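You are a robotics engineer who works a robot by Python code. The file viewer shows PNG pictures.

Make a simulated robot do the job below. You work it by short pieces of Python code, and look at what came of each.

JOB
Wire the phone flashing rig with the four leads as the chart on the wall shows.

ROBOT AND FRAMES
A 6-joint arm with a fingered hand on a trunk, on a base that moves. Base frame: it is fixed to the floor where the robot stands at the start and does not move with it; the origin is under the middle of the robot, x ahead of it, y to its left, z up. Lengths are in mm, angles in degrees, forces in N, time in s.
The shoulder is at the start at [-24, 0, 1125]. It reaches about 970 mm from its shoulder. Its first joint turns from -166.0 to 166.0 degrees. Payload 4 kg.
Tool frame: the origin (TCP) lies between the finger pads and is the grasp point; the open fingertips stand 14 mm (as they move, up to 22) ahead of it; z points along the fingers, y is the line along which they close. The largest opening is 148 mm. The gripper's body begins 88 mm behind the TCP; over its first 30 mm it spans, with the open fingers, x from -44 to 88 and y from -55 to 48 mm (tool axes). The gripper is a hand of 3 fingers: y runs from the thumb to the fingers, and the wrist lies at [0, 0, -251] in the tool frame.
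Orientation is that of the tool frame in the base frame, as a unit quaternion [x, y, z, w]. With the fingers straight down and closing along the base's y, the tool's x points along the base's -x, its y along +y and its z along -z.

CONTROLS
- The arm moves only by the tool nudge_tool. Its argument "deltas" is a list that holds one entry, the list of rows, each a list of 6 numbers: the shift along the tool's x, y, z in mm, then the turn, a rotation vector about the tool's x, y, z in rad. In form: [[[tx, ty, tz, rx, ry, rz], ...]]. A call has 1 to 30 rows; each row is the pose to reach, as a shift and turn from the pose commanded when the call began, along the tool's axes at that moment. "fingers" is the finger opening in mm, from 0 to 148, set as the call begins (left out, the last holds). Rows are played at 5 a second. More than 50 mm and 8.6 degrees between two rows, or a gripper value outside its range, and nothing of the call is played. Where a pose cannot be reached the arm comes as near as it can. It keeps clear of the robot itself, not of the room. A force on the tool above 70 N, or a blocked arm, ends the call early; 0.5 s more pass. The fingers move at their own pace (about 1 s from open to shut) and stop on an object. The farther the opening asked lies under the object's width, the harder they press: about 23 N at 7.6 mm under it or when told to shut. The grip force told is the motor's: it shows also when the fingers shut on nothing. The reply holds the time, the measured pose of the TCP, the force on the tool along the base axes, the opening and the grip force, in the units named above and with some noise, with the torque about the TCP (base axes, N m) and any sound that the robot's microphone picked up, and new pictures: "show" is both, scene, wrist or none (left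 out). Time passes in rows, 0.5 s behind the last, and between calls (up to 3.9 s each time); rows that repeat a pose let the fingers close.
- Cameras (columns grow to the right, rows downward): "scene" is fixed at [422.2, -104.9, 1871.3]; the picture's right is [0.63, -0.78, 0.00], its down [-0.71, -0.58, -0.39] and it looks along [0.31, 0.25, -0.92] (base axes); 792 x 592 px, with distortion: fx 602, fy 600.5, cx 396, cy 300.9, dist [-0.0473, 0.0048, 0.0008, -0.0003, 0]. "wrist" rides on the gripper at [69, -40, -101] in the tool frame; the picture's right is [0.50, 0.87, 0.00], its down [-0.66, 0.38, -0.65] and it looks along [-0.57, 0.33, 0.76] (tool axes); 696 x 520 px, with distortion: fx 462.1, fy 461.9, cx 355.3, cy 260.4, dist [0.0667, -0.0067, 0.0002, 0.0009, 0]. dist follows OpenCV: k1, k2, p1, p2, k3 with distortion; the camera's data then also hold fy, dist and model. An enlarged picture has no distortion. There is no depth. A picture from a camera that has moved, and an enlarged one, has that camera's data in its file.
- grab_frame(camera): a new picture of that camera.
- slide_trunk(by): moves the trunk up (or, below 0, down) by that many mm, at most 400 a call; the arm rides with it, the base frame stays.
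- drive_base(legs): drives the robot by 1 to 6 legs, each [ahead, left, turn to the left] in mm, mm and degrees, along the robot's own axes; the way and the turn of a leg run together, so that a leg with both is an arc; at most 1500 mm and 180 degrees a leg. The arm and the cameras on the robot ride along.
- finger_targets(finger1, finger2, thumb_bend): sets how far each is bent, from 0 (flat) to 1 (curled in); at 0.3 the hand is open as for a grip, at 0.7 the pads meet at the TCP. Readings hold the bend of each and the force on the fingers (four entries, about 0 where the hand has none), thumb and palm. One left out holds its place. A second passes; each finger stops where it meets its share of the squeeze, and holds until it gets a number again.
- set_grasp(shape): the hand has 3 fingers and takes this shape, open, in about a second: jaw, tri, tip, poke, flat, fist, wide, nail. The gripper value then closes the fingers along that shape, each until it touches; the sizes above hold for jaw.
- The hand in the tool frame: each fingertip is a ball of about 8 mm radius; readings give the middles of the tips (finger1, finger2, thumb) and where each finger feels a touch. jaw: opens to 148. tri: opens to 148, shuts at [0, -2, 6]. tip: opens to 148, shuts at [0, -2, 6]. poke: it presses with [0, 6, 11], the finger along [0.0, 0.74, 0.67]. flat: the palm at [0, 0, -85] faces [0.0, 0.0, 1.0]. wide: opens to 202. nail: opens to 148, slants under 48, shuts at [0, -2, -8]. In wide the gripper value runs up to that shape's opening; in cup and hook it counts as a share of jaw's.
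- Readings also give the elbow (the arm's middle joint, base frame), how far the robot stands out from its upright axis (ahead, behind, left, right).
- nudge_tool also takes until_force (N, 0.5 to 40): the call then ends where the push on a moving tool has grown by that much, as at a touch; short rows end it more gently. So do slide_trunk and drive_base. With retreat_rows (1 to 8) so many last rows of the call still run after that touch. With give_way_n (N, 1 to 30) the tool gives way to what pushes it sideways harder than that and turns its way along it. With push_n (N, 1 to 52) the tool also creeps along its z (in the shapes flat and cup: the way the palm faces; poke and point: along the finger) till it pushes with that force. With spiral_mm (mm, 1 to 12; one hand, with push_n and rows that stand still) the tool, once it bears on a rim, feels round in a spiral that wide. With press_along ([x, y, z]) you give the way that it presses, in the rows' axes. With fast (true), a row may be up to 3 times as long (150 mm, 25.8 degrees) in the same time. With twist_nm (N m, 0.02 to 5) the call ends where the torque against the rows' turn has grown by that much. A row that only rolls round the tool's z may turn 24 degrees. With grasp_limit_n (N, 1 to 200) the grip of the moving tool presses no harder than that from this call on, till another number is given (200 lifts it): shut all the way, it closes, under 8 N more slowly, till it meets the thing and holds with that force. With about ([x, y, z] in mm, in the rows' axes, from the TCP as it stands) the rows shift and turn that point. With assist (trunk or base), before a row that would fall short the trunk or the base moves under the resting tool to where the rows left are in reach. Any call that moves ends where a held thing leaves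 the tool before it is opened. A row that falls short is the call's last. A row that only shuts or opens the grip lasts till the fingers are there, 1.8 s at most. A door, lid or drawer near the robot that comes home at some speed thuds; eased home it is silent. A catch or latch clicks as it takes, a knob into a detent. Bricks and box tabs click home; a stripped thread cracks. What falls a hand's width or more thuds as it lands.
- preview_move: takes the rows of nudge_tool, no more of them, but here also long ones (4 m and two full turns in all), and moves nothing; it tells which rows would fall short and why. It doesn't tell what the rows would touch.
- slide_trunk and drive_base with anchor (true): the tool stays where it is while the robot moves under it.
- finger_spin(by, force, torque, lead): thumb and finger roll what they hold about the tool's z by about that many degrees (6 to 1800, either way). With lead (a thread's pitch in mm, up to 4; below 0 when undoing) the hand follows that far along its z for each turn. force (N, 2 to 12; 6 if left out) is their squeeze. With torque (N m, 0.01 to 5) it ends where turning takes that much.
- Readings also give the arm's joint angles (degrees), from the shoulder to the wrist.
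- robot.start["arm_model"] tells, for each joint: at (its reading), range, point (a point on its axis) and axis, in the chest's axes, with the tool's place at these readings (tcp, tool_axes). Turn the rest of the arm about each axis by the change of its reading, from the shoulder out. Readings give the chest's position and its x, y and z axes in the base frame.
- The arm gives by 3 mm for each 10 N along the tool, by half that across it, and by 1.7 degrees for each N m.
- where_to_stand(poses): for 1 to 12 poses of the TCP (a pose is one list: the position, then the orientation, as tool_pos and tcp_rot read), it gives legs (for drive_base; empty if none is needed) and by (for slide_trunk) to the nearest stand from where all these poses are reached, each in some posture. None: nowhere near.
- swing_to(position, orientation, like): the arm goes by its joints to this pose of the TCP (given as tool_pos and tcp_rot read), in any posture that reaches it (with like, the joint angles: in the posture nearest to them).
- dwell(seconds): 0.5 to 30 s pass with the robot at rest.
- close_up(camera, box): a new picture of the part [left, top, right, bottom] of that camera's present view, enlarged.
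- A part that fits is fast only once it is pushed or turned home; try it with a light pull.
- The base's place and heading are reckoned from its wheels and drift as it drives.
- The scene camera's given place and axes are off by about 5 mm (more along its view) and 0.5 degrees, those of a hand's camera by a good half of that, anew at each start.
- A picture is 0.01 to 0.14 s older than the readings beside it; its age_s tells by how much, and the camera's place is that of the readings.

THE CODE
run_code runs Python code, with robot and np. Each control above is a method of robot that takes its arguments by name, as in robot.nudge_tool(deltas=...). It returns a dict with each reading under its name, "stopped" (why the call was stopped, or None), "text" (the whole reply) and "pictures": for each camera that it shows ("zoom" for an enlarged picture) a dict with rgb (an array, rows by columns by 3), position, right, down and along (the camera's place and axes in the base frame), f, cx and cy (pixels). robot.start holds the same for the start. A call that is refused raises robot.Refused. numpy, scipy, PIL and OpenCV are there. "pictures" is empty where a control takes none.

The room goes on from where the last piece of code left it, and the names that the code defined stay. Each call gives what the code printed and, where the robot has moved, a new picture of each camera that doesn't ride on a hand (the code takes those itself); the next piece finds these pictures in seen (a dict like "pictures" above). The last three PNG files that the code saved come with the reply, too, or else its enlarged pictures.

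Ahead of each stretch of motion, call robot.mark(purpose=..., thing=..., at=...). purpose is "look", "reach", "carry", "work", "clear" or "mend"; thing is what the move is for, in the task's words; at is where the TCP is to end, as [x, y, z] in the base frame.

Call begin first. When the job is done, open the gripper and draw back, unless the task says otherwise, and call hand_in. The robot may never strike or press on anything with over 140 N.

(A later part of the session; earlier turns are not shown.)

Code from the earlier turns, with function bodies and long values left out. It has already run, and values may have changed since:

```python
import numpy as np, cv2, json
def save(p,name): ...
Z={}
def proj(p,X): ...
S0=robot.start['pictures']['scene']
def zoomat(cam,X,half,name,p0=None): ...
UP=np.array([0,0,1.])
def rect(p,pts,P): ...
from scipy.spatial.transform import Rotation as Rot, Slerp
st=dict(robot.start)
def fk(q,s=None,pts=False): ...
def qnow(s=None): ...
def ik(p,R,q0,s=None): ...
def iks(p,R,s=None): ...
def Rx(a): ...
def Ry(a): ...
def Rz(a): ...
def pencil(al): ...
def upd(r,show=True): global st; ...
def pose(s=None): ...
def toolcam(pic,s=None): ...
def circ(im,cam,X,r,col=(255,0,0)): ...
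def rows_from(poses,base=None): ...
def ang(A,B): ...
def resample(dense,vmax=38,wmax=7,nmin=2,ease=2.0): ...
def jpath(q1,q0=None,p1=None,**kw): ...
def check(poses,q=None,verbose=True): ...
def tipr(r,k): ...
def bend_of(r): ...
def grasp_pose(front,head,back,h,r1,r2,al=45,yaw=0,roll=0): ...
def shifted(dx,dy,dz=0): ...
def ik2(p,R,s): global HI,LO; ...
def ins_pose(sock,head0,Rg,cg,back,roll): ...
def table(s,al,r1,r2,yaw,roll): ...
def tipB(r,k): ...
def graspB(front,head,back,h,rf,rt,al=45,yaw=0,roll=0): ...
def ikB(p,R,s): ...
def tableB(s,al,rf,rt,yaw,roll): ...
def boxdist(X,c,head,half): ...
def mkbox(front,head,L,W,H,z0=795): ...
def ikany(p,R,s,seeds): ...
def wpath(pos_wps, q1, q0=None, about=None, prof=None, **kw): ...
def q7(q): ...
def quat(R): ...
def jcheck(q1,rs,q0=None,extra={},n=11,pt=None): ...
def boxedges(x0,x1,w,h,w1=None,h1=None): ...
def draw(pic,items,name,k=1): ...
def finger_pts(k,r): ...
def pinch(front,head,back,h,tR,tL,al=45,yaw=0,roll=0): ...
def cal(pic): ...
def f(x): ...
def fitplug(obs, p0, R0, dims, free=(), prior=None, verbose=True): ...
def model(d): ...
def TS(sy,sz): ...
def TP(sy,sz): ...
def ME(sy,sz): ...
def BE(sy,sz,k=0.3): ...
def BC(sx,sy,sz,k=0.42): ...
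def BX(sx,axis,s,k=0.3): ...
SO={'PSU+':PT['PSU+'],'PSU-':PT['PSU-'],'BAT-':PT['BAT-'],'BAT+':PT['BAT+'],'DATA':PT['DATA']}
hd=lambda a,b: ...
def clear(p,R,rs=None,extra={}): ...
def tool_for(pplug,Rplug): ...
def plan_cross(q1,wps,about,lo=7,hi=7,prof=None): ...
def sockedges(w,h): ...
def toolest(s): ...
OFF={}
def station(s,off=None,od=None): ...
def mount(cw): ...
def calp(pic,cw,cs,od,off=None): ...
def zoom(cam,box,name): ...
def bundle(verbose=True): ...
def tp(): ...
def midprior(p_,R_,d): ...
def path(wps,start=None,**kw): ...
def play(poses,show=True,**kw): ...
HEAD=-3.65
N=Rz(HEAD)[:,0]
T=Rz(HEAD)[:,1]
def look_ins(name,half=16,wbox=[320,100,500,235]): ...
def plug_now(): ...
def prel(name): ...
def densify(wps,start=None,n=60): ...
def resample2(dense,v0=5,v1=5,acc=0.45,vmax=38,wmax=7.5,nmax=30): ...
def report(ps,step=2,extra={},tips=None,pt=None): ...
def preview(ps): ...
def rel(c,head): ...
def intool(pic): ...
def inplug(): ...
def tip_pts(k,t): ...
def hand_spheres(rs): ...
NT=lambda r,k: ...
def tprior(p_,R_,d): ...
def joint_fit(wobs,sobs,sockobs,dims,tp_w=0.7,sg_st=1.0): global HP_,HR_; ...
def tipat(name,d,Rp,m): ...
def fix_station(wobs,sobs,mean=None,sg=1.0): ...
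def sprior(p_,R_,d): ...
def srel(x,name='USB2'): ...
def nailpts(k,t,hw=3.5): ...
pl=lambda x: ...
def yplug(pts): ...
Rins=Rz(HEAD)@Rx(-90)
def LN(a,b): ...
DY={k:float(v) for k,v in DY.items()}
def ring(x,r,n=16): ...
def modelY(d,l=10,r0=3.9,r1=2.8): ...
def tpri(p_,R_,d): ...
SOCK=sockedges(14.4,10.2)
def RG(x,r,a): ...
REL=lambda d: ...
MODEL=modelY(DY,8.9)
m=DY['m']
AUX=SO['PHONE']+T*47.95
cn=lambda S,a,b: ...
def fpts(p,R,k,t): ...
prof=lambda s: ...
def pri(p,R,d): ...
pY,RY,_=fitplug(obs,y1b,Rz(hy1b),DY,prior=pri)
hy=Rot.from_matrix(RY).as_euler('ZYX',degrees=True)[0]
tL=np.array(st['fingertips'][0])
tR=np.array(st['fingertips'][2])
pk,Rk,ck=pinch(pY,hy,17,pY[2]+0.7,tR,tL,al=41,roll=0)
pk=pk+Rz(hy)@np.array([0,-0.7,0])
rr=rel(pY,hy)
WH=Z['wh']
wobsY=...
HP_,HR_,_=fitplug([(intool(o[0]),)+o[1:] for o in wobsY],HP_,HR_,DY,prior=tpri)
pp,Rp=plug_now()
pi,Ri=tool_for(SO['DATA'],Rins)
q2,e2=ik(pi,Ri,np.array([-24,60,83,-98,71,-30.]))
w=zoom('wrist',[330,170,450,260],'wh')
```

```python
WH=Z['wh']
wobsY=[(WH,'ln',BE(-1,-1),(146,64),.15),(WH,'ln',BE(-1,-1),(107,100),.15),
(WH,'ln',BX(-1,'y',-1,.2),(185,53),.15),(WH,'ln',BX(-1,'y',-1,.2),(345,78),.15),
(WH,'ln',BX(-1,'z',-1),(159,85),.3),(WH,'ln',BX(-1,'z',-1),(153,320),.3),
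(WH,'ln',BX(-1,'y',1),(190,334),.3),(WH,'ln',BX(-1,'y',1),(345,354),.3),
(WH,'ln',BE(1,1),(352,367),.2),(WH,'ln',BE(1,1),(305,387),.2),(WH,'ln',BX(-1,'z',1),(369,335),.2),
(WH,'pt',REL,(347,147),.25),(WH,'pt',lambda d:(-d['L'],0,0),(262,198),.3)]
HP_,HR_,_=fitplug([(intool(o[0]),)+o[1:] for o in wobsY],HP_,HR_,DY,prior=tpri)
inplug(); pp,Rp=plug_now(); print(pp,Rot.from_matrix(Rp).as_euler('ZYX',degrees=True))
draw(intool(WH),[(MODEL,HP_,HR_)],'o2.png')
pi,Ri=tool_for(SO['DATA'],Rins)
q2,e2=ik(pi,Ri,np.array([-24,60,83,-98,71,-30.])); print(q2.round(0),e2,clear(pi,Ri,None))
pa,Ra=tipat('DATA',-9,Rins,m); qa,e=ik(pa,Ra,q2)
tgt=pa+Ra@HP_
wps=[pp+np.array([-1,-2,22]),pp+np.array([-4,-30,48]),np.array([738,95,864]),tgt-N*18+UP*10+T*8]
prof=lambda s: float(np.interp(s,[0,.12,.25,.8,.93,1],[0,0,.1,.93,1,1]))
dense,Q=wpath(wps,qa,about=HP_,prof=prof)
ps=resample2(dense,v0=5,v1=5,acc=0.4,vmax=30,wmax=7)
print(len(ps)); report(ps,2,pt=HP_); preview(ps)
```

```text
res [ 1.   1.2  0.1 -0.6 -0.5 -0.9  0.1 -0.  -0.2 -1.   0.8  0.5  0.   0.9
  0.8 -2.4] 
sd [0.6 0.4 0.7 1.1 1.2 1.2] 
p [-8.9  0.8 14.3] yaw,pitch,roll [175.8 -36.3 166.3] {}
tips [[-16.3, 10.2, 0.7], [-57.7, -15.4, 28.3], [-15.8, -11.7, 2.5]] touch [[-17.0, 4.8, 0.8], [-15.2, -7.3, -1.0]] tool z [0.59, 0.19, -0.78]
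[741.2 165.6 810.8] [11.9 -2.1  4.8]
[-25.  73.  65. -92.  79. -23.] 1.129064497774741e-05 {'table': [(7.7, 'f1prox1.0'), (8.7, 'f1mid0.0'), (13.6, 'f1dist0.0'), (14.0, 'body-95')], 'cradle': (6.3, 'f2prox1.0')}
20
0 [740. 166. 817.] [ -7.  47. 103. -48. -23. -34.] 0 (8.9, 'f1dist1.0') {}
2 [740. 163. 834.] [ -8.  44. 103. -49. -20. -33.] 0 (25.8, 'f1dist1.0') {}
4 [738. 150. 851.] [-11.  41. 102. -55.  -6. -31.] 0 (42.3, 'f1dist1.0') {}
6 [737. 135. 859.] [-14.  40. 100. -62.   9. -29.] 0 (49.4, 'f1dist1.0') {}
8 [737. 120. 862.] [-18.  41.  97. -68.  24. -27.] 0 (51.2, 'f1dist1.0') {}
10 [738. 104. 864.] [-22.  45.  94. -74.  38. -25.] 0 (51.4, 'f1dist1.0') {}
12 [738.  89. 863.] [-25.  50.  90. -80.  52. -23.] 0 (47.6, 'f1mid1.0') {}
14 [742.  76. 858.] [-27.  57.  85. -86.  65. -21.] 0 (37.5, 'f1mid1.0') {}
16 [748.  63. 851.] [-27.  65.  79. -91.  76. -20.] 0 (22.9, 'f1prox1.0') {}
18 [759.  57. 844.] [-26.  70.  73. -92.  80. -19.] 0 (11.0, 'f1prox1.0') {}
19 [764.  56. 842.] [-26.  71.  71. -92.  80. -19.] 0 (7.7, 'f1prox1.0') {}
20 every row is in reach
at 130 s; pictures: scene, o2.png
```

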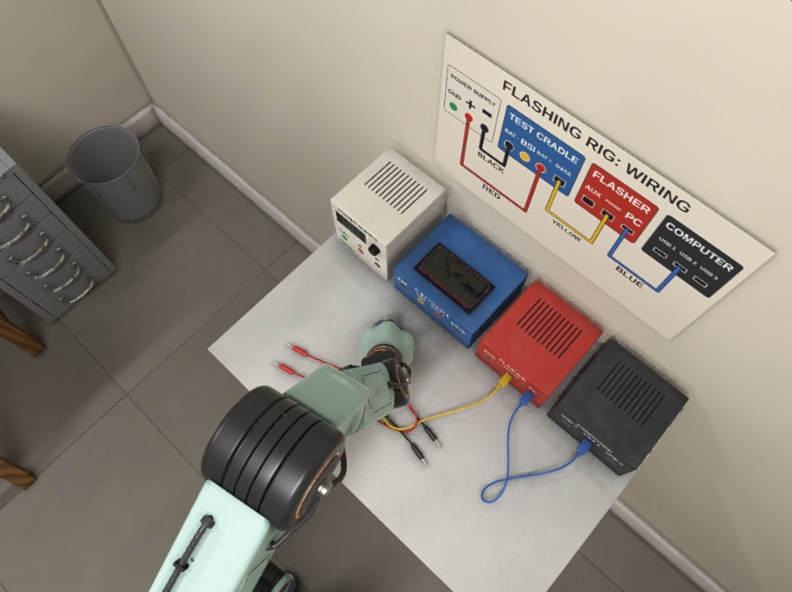

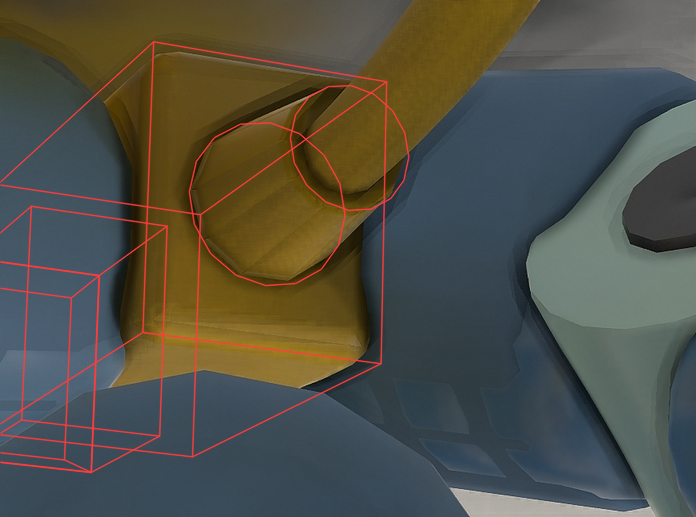

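```python
robot.mark(purpose='carry',thing='yellow lead to cradle DATA',at=[float(x) for x in pa])
r=play(ps)
w=zoom('wrist',[330,170,450,260],'wh2'); draw(intool(w),[(MODEL,HP_,HR_)],'o2.png')
wf=robot.grab_frame(camera='wrist')['pictures']['wrist']; save(wf,'w.png')
s=zoomat('scene',SO['DATA']-N*15,18,'s8',cal(S0))
pp,Rp=plug_now(); prel('DATA')
```

```text
t 134.6 pos [749.4, 64.3, 844.8] F [0.2, -0.7, -0.8] M [-0.01, -0.01, 0.01] stopped None
  q [-26.2, 71.2, 0.0, 70.7, -92.0, 80.2, -19.5] bend [0.65, 1.0, 0.69] tips [[11.9, 12.2, 8.1], [18.6, -9.6, -45.0], [-0.4, -3.5, -1.2]] ff [14.5, 0.0, 0.0, 0.1, 14.5, 0.1] w 7.3
   {'touch': [[9.0, 9.4, 6.1], None, [2.4, -1.4, 2.6]], "joints allow a turn about the tool's z of": [190.0, -150.0]}
plug rel. socket (fwd,left,up) [-22.8   1.4   1.2] [ -4.   -0.1 -90.3]
at 135 s; pictures: scene, o2.png, w.png, s8.png
```

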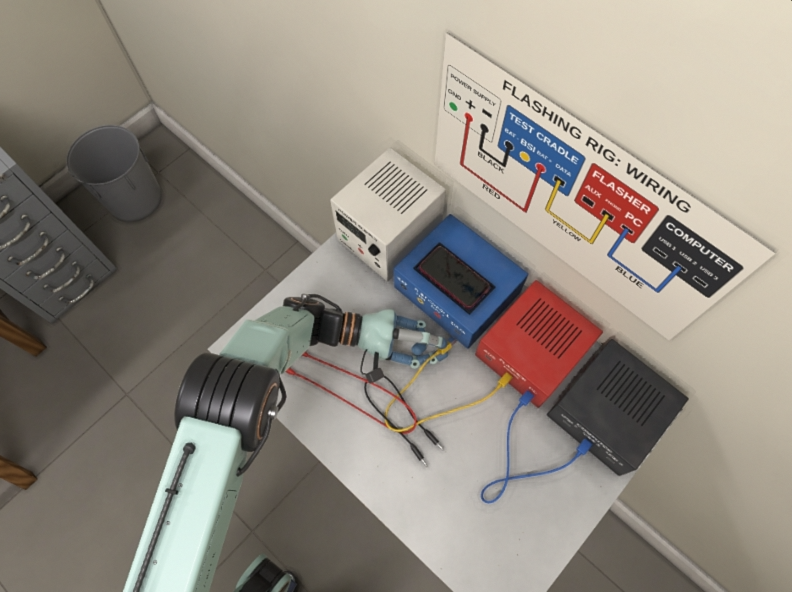

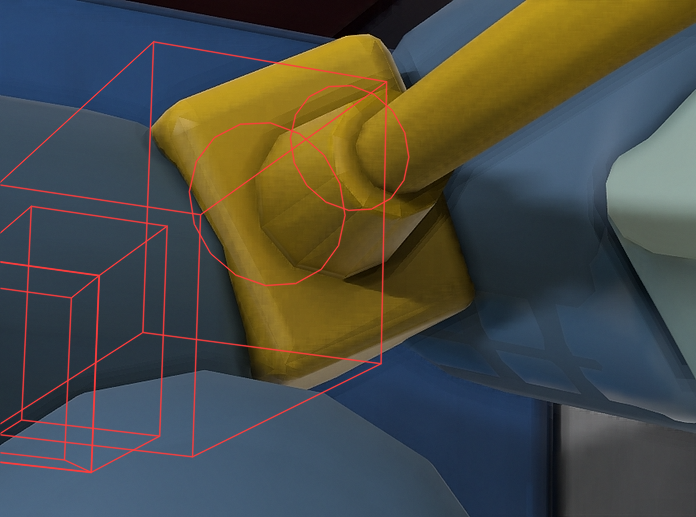

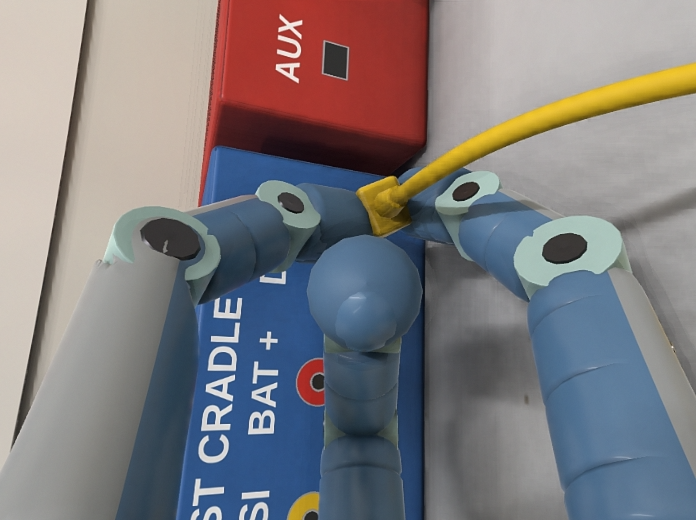

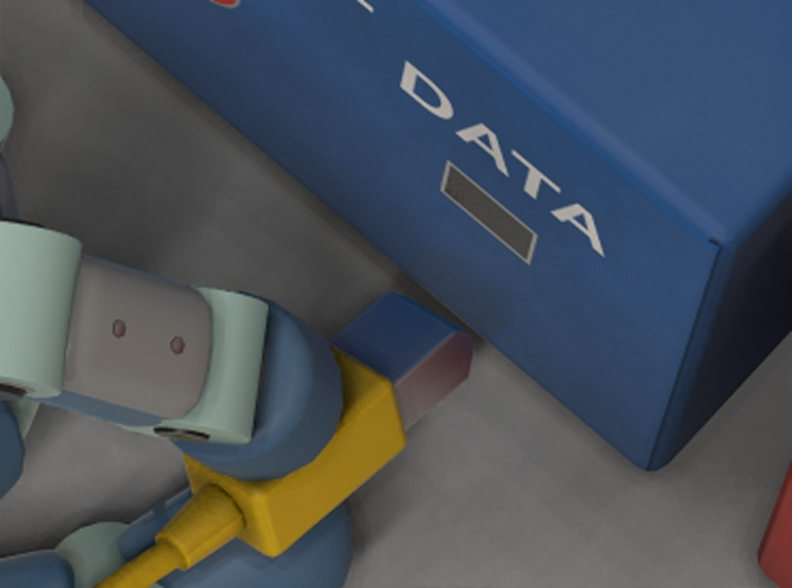

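```python
WA=zoom('wrist',[270,10,400,107],'wa'); WB=zoom('wrist',[250,335,380,432],'wb')
draw(cal(WA),[(SOCK,AUX,Rz(HEAD))],'o.png'); print(proj(cal(WB),SO['BAT+']))
```

```text
[376.6 219. ]
at 135 s; pictures: wa.png, wb.png, o.png
```

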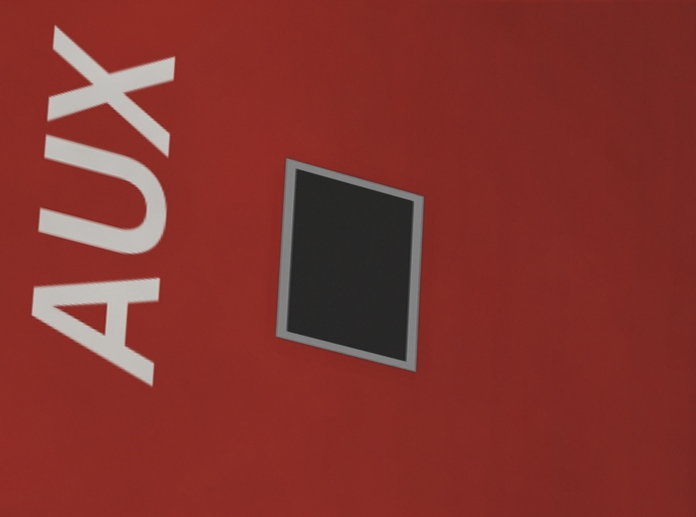

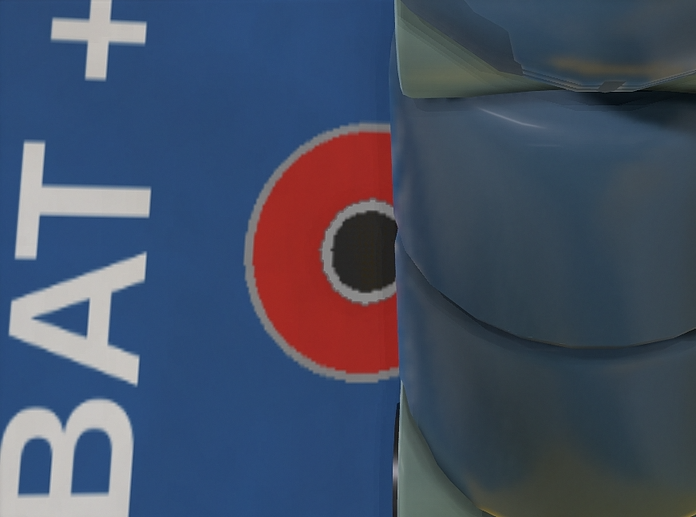

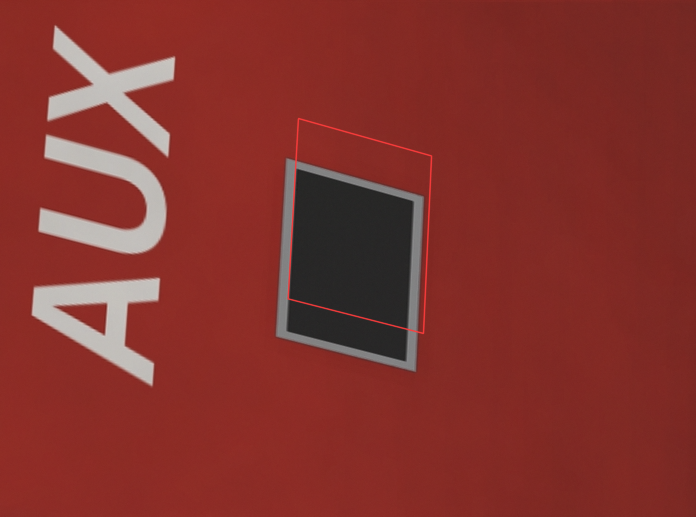

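```python
W2=Z['wh2']; S8=Z['s8']
HR_=HR_@Rx(-28); HP_=HP_+np.array([0,2,0])
wobs=[(W2,'ln',BE(-1,-1),(172,106),.2),(W2,'ln',BE(-1,-1),(153,126),.2),
(W2,'ln',BX(-1,'y',-1,.2),(190,95),.15),(W2,'ln',BX(-1,'y',-1,.2),(340,38),.15),
(W2,'ln',BX(-1,'z',1,.15),(388,54),.15),(W2,'ln',BX(-1,'z',1,.15),(470,276),.15),
(W2,'ln',BX(-1,'z',-1),(190,145),.3),(W2,'ln',BX(-1,'z',-1),(270,350),.3),
(W2,'ln',BX(-1,'y',1),(295,374),.3),(W2,'ln',BX(-1,'y',1),(455,306),.3),
(W2,'pt',REL,(388,157),.25),(W2,'pt',lambda d:(-d['L'],0,0),(328,203),.3)]
sobs=[(S8,'pt',TS(-1,1),(391,293),.25),(S8,'pt',TS(-1,-1),(457,333),.25),(S8,'pt',TS(1,-1),(471,373),.3),
(S8,'ln',ME(-1,1),(335,341),.2),(S8,'ln',ME(-1,-1),(396,382),.2),(S8,'ln',ME(1,-1),(408,429),.2),(S8,'ln',BE(1,-1),(400,450),.2),(S8,'ln',BE(1,-1),(282,550),.2),
(S8,'pt',BC(1,-1,-1),(388,385),.4),(S8,'pt',BC(1,1,-1),(403,442),.4),(S8,'pt',BC(-1,1,-1),(272,553),.4),(S8,'pt',BC(-1,-1,-1),(255,490),.5),(S8,'pt',REL,(172,553),.4)]
so=[(WA,cn(AUX,-1,1),(287,158)),(WA,cn(AUX,-1,-1),(424,196)),(WA,cn(AUX,1,-1),(416,372)),(WA,cn(AUX,1,1),(276,336)),(WB,SO['BAT+'],(368,251)),(WB,SO['BAT+'],(368,251))]
joint_fit(wobs,sobs,so,DY,sg_st=1.5)
prel('DATA'); inplug(); pp,Rp=plug_now()
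it=[(MODEL,pp,Rp),(SOCK,SO['DATA'],Rz(HEAD)),(SOCK,AUX,Rz(HEAD))]
draw(cal(S8),it,'o.png'); draw(intool(W2),[(MODEL,HP_,HR_)],'o3.png')
pi,Ri=tool_for(SO['DATA'],Rins)
q2,e2=ik(pi,Ri,qnow()); print(q2.round(0),e2,clear(pi,Ri,None),(Rz(-HEAD)@Ri).round(2))
```

```text
x [-1.8 -1.9  0.   3.3  2.   1.8  0.6  1.8  7.7] sd [0.2 0.1 0.1 0.1 0.4 0.2 0.7 0.5 0.6] 
res [ 0.7  1.3 -1.2 -1.1 -0.3  2.7 -2.4 -1.5  0.6  0.4  0.4  0.8 -0.5 -0.1
 -0.4 -1.8  0.5 -0.4 -0.3  1.5  2.6 -0.9 -0.   1.2  0.9  0.6 -0.8  1.4
  0.8 -0.1  1.7 -0.4  1.7 -0.7 -0.7  1.3 -0.1 -1.  -0.8 -1.  -0.4  1.5
  0.8 -0.3 -0.2 -0.3 -0.2  0.6]
plug rel. socket (fwd,left,up) [-25.9  -2.9  -3.7] [  -9.2    5.8 -118. ]
tips [[-17.1, 11.3, 2.5], [-60.7, -24.2, 15.8], [-16.5, -10.7, 2.3]] touch [[-16.7, 6.8, 3.0], [-15.7, -6.0, 0.4]] tool z [0.68, 0.44, -0.59]
[-22.  59.  84. -97.  58.   4.] 1.7263453624804468e-05 {'table': [(13.6, 'f1mid1.0'), (14.7, 'f1dist0.0'), (15.9, 'f1prox1.0'), (43.6, 'thdist1.0')], 'cradle': (7.2, 'thdist1.0')} [[-0.7  0.1  0.7]
 [-0.4  0.7 -0.6]
 [-0.6 -0.7 -0.4]]
at 135 s; pictures: o.png, o3.png
```

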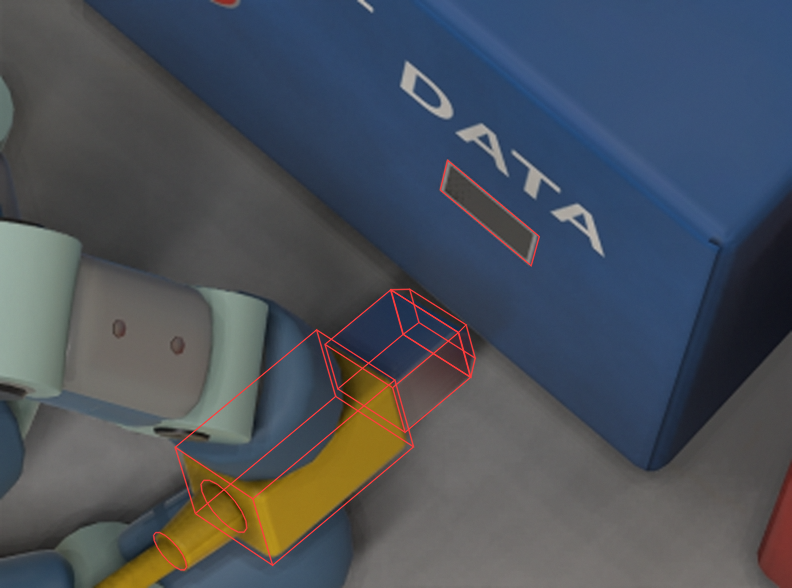

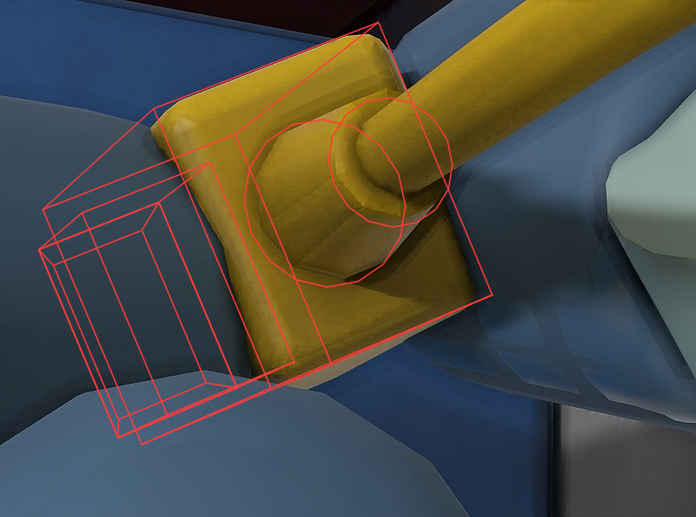

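```python
def plugpath(p1,R1,n,ease=True):
    pp,Rp=plug_now(); sl=Slerp([0,1],Rot.from_matrix([Rp,R1])); out=[]
    for i in range(1,n+1):
        s=i/n; u=(0.5-0.5*np.cos(np.pi*s))*0.6+0.4*s if ease else s
        out.append(tool_for(pp+(p1-pp)*u,sl([u]).as_matrix()[0]))
    return out
off=OFF[st['time']].copy()
ps=plugpath(SO['DATA']-N*(m+4),Rins,6); report(ps,1,pt=HP_)
robot.mark(purpose='carry',thing='yellow lead to cradle DATA',at=[float(x) for x in ps[-1][0]])
r=play(ps); OFF[st['time']]=off*0.6
w=zoom('wrist',[330,170,450,260],'wh3'); draw(intool(w),[(MODEL,HP_,HR_)],'o2.png')
wf=robot.grab_frame(camera='wrist')['pictures']['wrist']; save(wf,'w.png')
s=zoomat('scene',SO['DATA']-N*13,16,'s9',cal(S0))
pp,Rp=plug_now(); prel('DATA')
```

```text
0 [761.  53. 838.] [-26.  69.  73. -92.  78. -17.] 0 (8.2, 'f1prox1.0') {}
1 [763.  54. 839.] [-26.  67.  76. -92.  74. -12.] 0 (9.6, 'f1prox1.0') {}
2 [765.  54. 840.] [-25.  64.  80. -93.  70.  -7.] 0 (11.4, 'f1prox1.0') {}
3 [767.  55. 841.] [-24.  61.  84. -95.  65.  -1.] 0 (12.4, 'f1mid1.0') {}
4 [768.  55. 841.] [-23.  59.  87. -97.  61.   4.] 0 (13.2, 'f1mid1.0') {}
5 [769.  55. 842.] [-23.  58.  88. -98.  59.   7.] 0 (13.6, 'f1mid1.0') {'cradle': (24.3, 'thdist1.0')}
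t 136.1 pos [756.4, 61.3, 849.5] F [0.2, -0.6, 0.2] M [0.02, 0.02, 0.03] stopped None
  q [-22.8, 57.8, 0.0, 88.1, -98.7, 58.9, 6.9] bend [0.65, 1.0, 0.69] tips [[11.9, 12.2, 8.1], [18.6, -9.6, -45.0], [-0.4, -3.5, -1.2]] ff [14.6, 0.1, 0.0, 0.0, 14.4, 0.1] w 7.3
   {'touch': [[8.8, 9.1, 5.9], None, [3.1, -1.6, 3.1]], "joints allow a turn about the tool's z of": [160.0, -180.0]}
plug rel. socket (fwd,left,up) [-16.7   0.7  -0.2] [ -3.3  -0.1 -90. ]
at 136 s; pictures: scene, o2.png, w.png, s9.png
```

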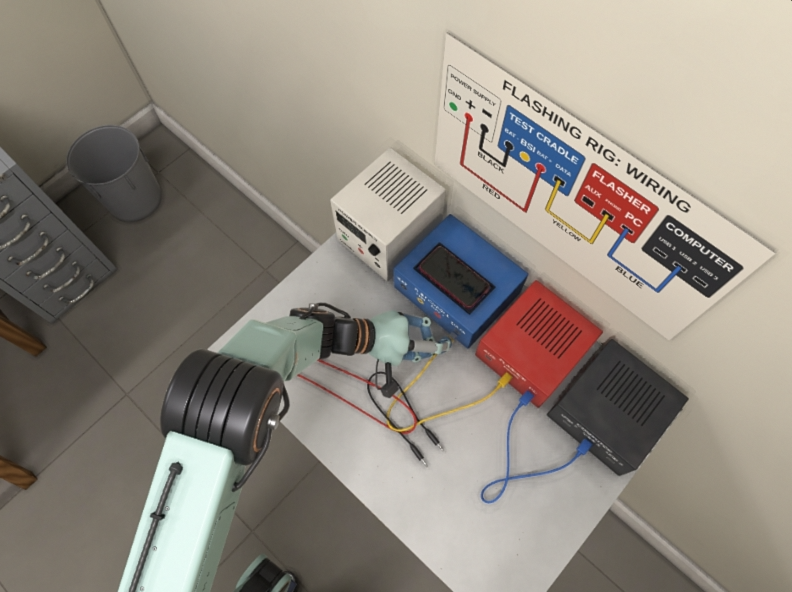

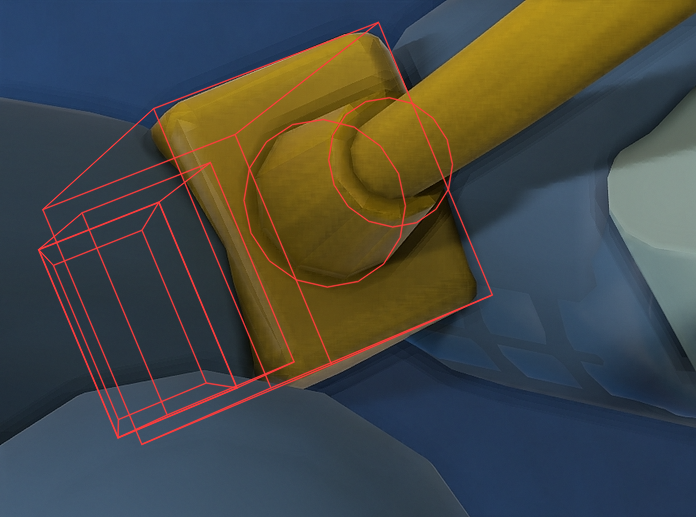

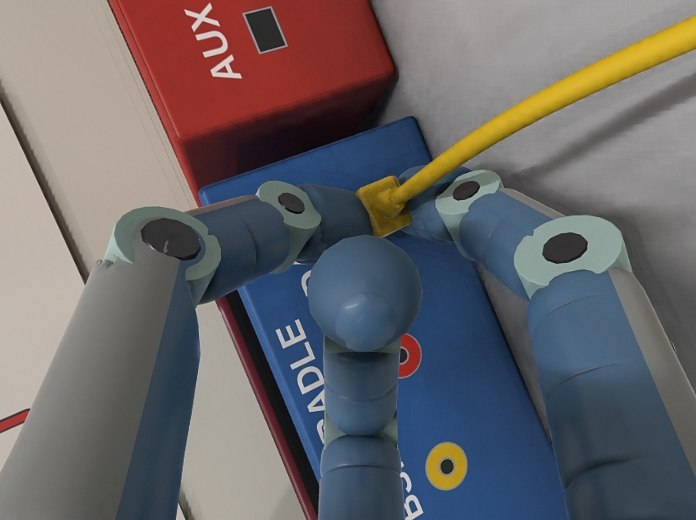

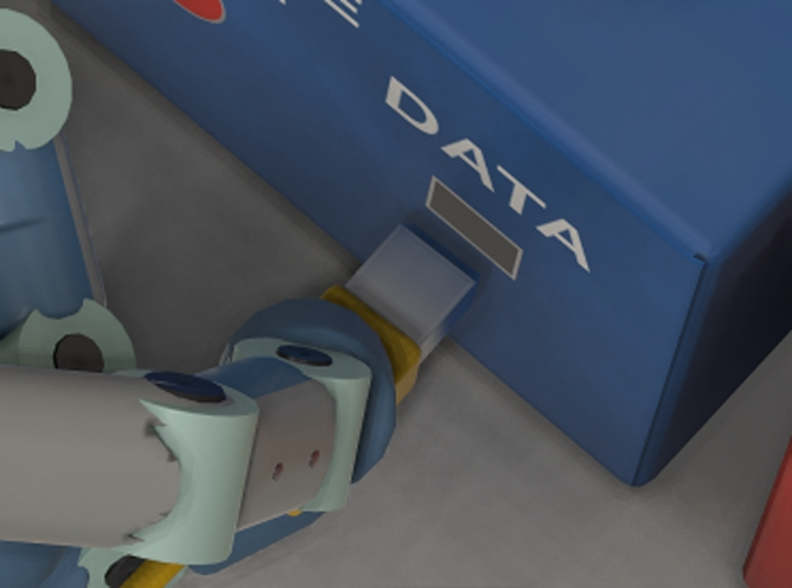

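```python
WA=zoom('wrist',[205,0,335,97],'wa'); WB=zoom('wrist',[340,325,570,497],'wb')
BSI=SO['BAT+']+(SO['BAT-']-SO['BAT+'])*0.5
print(proj(cal(WB),SO['BAT+']),proj(cal(WB),BSI),[proj(cal(WA),cn(AUX,a,b)).round(0) for a,b in((-1,1),(-1,-1),(1,-1),(1,1))])
draw(cal(Z['s9']),[(MODEL,pp,Rp),(SOCK,SO['DATA'],Rz(HEAD))],'o.png')
```

```text
[186.6  86.2] [325.  416.8] [array([199.,  49.]), array([352.,  10.]), array([440., 222.]), array([290., 264.])]
at 136 s; pictures: wa.png, wb.png, o.png
```

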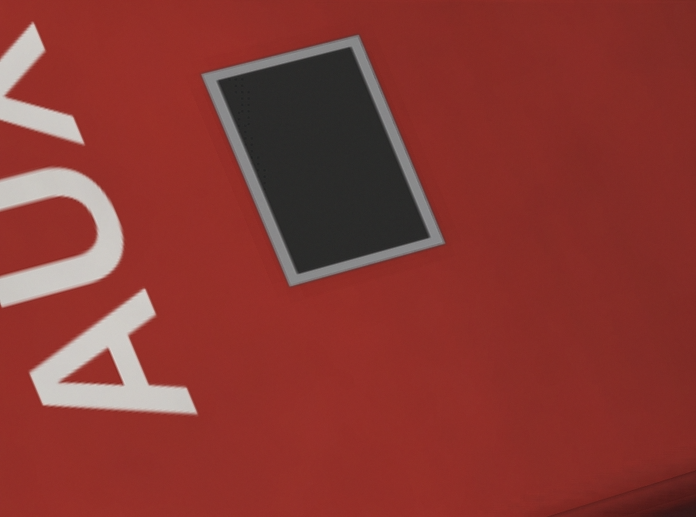

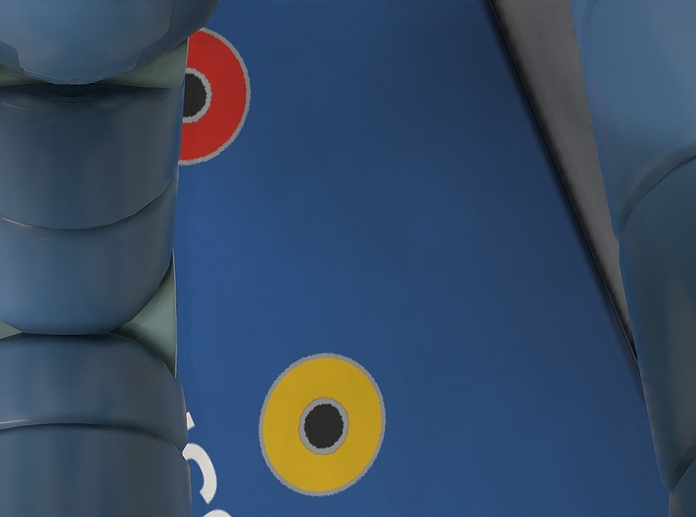

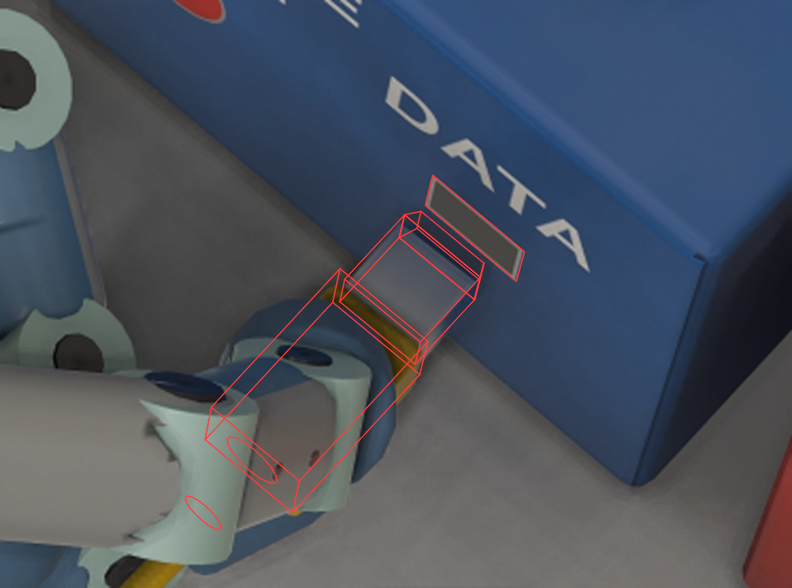

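```python
W3=Z['wh3']; S9=Z['s9']
wobs=[(W3,'ln',BE(-1,-1),(170,107),.2),(W3,'ln',BE(-1,-1),(153,127),.2),
(W3,'ln',BX(-1,'y',-1,.2),(190,93),.15),(W3,'ln',BX(-1,'y',-1,.2),(340,36),.15),
(W3,'ln',BX(-1,'z',1,.15),(389,51),.15),(W3,'ln',BX(-1,'z',1,.15),(472,273),.15),
(W3,'ln',BX(-1,'z',-1),(187,143),.3),(W3,'ln',BX(-1,'z',-1),(271,350),.3),
(W3,'pt',REL,(385,156),.25),(W3,'pt',lambda d:(-d['L'],0,0),(327,202),.3)]
sobs=[(S9,'pt',TS(-1,1),(401,224),.25),(S9,'pt',TS(-1,-1),(474,282),.25),(S9,'pt',TS(1,-1),(471,305),.4),
(S9,'ln',ME(-1,1),(346,286),.2),(S9,'ln',ME(-1,-1),(421,342),.2),(S9,'ln',ME(1,-1),(420,364),.25),
(S9,'pt',BC(1,-1,-1),(417,347),.4),(S9,'pt',BC(1,-1,1),(335,288),.4),(S9,'pt',BC(-1,1,-1),(294,513),.5)]
so=[(WA,cn(AUX,-1,1),(202,74)),(WA,cn(AUX,-1,-1),(359,35)),(WA,cn(AUX,1,-1),(445,243)),(WA,cn(AUX,1,1),(290,286)),(WB,SO['BAT+'],(187,96)),(WB,SO['BAT+'],(187,96)),(WB,BSI,(324,426))]
OFF.pop(st['time'])
joint_fit(wobs,sobs,so,DY,sg_st=1.5)
prel('DATA'); inplug(); pp,Rp=plug_now()
it=[(MODEL,pp,Rp),(SOCK,SO['DATA'],Rz(HEAD))]
draw(cal(S9),it,'o.png'); print('tip rel',Rz(-HEAD)@(pp+Rp[:,0]*m-SO['DATA']))
```

```text
x [-1.8 -2.3 -0.2 -0.1  0.2 -0.8  0.6 -1.7 -0.4] sd [0.1 0.1 0.1 0.2 0.4 0.3 0.8 0.4 1.1] 
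res [ 1.1  1.5 -1.2 -1.6 -0.4  2.6 -1.8 -1.4  1.1 -0.5 -0.1 -0.2 -1.2 -0.8
  1.   0.5 -0.3 -0.1  1.3 -1.9  0.4  1.1  1.1  0.4 -1.1  0.1  1.2  0.5
 -0.5 -1.8 -0.4 -1.   0.8  1.2  0.4  0.  -0.2  0.  -0.2  0.8 -0.6  0.8]
plug rel. socket (fwd,left,up) [-17.8   0.2  -0.2] [ -1.5  -0.5 -89.5]
tips [[-16.6, 11.4, 2.2], [-59.6, -24.2, 17.2], [-15.9, -10.6, 2.2]] touch [[-16.2, 6.6, 2.7], [-15.4, -5.4, -0.5]] tool z [0.65, 0.44, -0.61]
tip rel [-4.7  0.7 -0.1]
at 136 s; pictures: o.png
```

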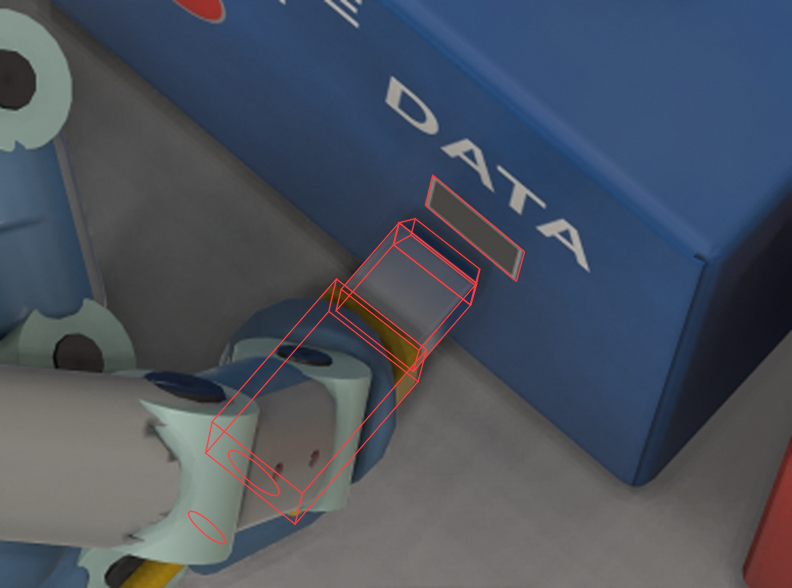

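```python
off=OFF[st['time']].copy(); Rd=Rz(-3.0)@Rx(-90)
ps=[tipat('DATA',d,Rd,m) for d in(-2.5,-1,0.5,2,4,6,8,10,12)]
robot.mark(purpose='work',thing='yellow plug into cradle DATA',at=[float(x) for x in ps[-1][0]])
r=play(ps,until_force=5); OFF[st['time']]=off
prel('DATA'); d=(plug_now()[0]-SO['DATA'])@N
if d>-7.5:
    p0,R0=tp()
    r=play([(p0+N*k,R0) for k in np.arange(1.5,-d+8.2,1.5)],until_force=15); OFF[st['time']]=off
    prel('DATA')
s=zoomat('scene',SO['DATA']-N*12,16,'si',cal(S0))
```

```text
t 137.8 pos [762.3, 61.3, 850.4] F [0.2, 0.8, 1.1] M [0.01, -0.02, 0.03] stopped stopped in row 6: the force on the tool changed by as much as was asked; the commanded pose now lies on the row's line, as far along as the tool got
  q [-22.8, 58.8, 0.0, 85.0, -96.0, 59.4, 3.9] bend [0.64, 1.0, 0.69] tips [[11.9, 12.2, 8.1], [18.6, -9.6, -45.0], [-0.5, -3.2, -2.2]] ff [14.8, 0.1, 0.0, 0.1, 15.9, 0.0] w 7.4
   {'touch': [[9.8, 8.4, 5.9], None, [2.7, -1.8, 4.2]], "joints allow a turn about the tool's z of": [170.0, -170.0], 'stopped in row 6': "the force on the tool changed by as much as was asked; the commanded pose now lies on the row's line, as far along as the tool got"}
plug rel. socket (fwd,left,up) [-11.3  -0.1   1.1] [ -3.   -0.2 -89.8]
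at 138 s; pictures: scene, si.png
```

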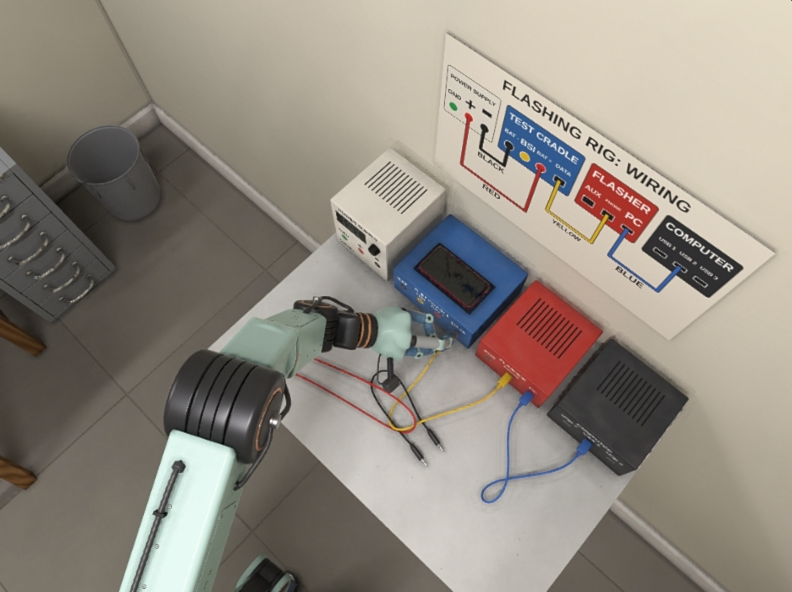

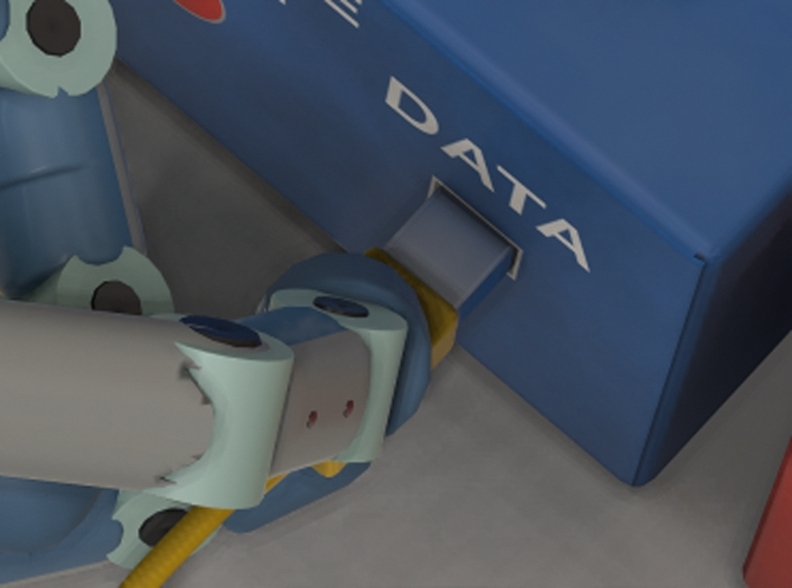

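```python
Z['s10']=Z['si']
w=zoom('wrist',[330,170,450,260],'wh4'); draw(intool(w),[(MODEL,HP_,HR_)],'o2.png')
WA=zoom('wrist',[205,0,335,97],'wa'); WB=zoom('wrist',[340,325,570,497],'wb')
print(proj(cal(WB),SO['BAT+']),proj(cal(WB),BSI),[proj(cal(WA),cn(AUX,a,b)).round(0) for a,b in((-1,1),(-1,-1),(1,-1),(1,1))])
```

```text
[216.5 106.6] [363.3 455.5] [array([226.,  34.]), array([381.,  -4.]), array([471., 209.]), array([317., 251.])]
at 138 s; pictures: o2.png, wa.png, wb.png
```

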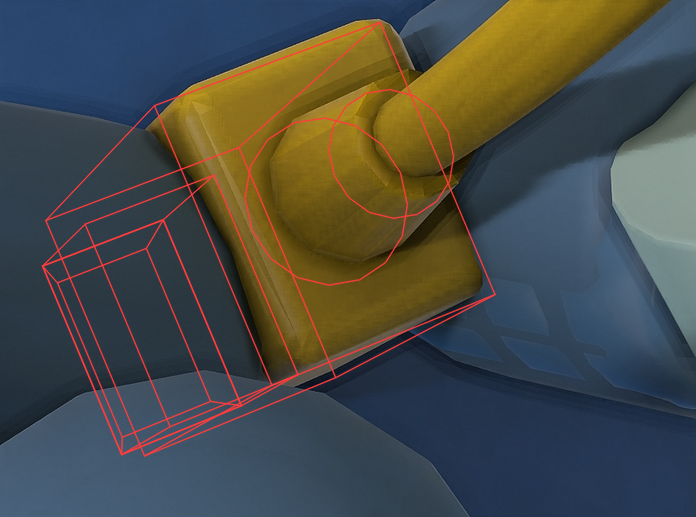

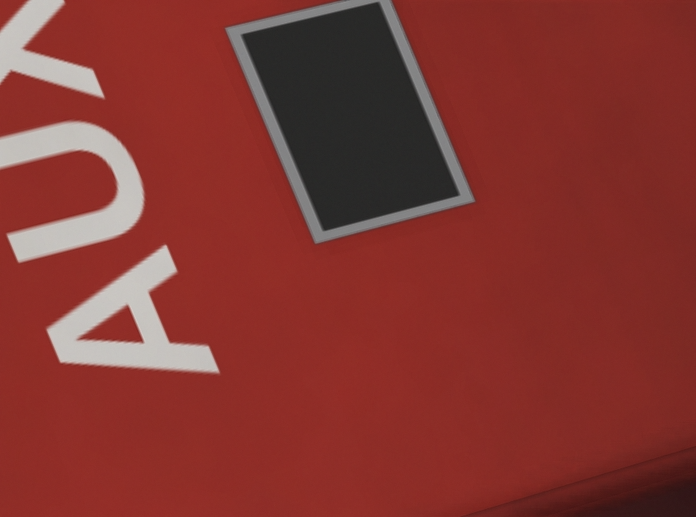

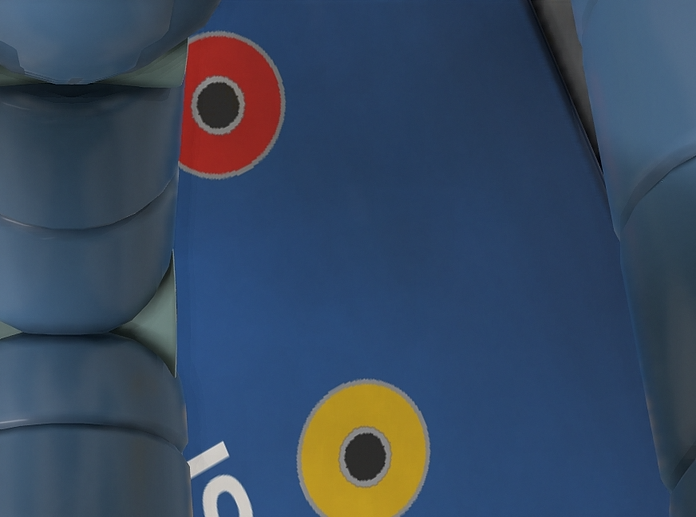

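```python
W3=Z['wh4']; S9=Z['s10']
wobs=[(W3,'ln',BE(-1,-1),(180,96),.2),(W3,'ln',BE(-1,-1),(148,128),.2),
(W3,'ln',BX(-1,'y',-1,.2),(200,82),.15),(W3,'ln',BX(-1,'y',-1,.2),(350,22),.15),
(W3,'ln',BX(-1,'z',1,.15),(399,38),.15),(W3,'ln',BX(-1,'z',1,.15),(479,262),.15),
(W3,'ln',BX(-1,'z',-1),(203,127),.3),(W3,'ln',BX(-1,'z',-1),(290,335),.3),
(W3,'pt',REL,(412,130),.25),(W3,'pt',lambda d:(-d['L'],0,0),(341,186),.3)]
sobs=[(S9,'ln',ME(-1,1),(387,247),.2),(S9,'ln',ME(-1,1),(430,200),.2),(S9,'ln',ME(-1,-1),(458,310),.2),(S9,'ln',ME(-1,-1),(508,254),.2),(S9,'ln',ME(1,-1),(460,318),.25),(S9,'ln',ME(1,-1),(505,273),.25),
(S9,'pt',BC(1,-1,-1),(453,315),.4),(S9,'pt',BC(1,-1,1),(378,252),.4),(S9,'pt',BC(-1,1,-1),(333,472),.5)]
so=[(WA,cn(AUX,-1,1),(226,29)),(WA,cn(AUX,1,-1),(475,202)),(WA,cn(AUX,1,1),(316,244)),(WB,SO['BAT+'],(217,105)),(WB,SO['BAT+'],(217,105)),(WB,BSI,(365,457))]
OFF.pop(st['time'])
joint_fit(wobs,sobs,so,DY,sg_st=1.5)
prel('DATA'); inplug(); pp,Rp=plug_now()
it=[(MODEL,pp,Rp),(SOCK,SO['DATA'],Rz(HEAD))]
draw(cal(S9),it,'o.png'); print('tip rel',Rz(-HEAD)@(pp+Rp[:,0]*m-SO['DATA']))
s=zoomat('scene',SO['DATA']-N*3,7,'si',cal(S0))
```

```text
x [-1.4 -2.2 -0.2 -0.1 -1.1 -0.3  0.7  0.3 -4.2] sd [0.1 0.1 0.1 0.3 0.4 0.3 0.8 0.4 1.2] 
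res [ 1.3  2.1  0.3 -2.4 -0.1  2.9 -1.5 -1.9  1.2  0.6 -0.2  0.   1.6  1.8
 -0.7 -0.9 -1.8 -0.2  1.7 -0.1 -0.5 -1.9 -0.6  1.2 -0.1 -0.6 -1.6  0.7
  0.5  0.4  0.5  0.4  0.5  0.4 -0.1 -1.2  0.6]
plug rel. socket (fwd,left,up) [-11.2  -0.4   1.6] [ -3.3  -4.4 -89. ]
tips [[-17.2, 11.2, 2.5], [-57.6, -27.3, 17.7], [-15.4, -11.0, 3.6]] touch [[-17.3, 6.3, 2.2], [-13.8, -5.4, -0.7]] tool z [0.62, 0.48, -0.61]
tip rel [ 1.8 -0.3  2.6]
at 138 s; pictures: o.png, si.png
```

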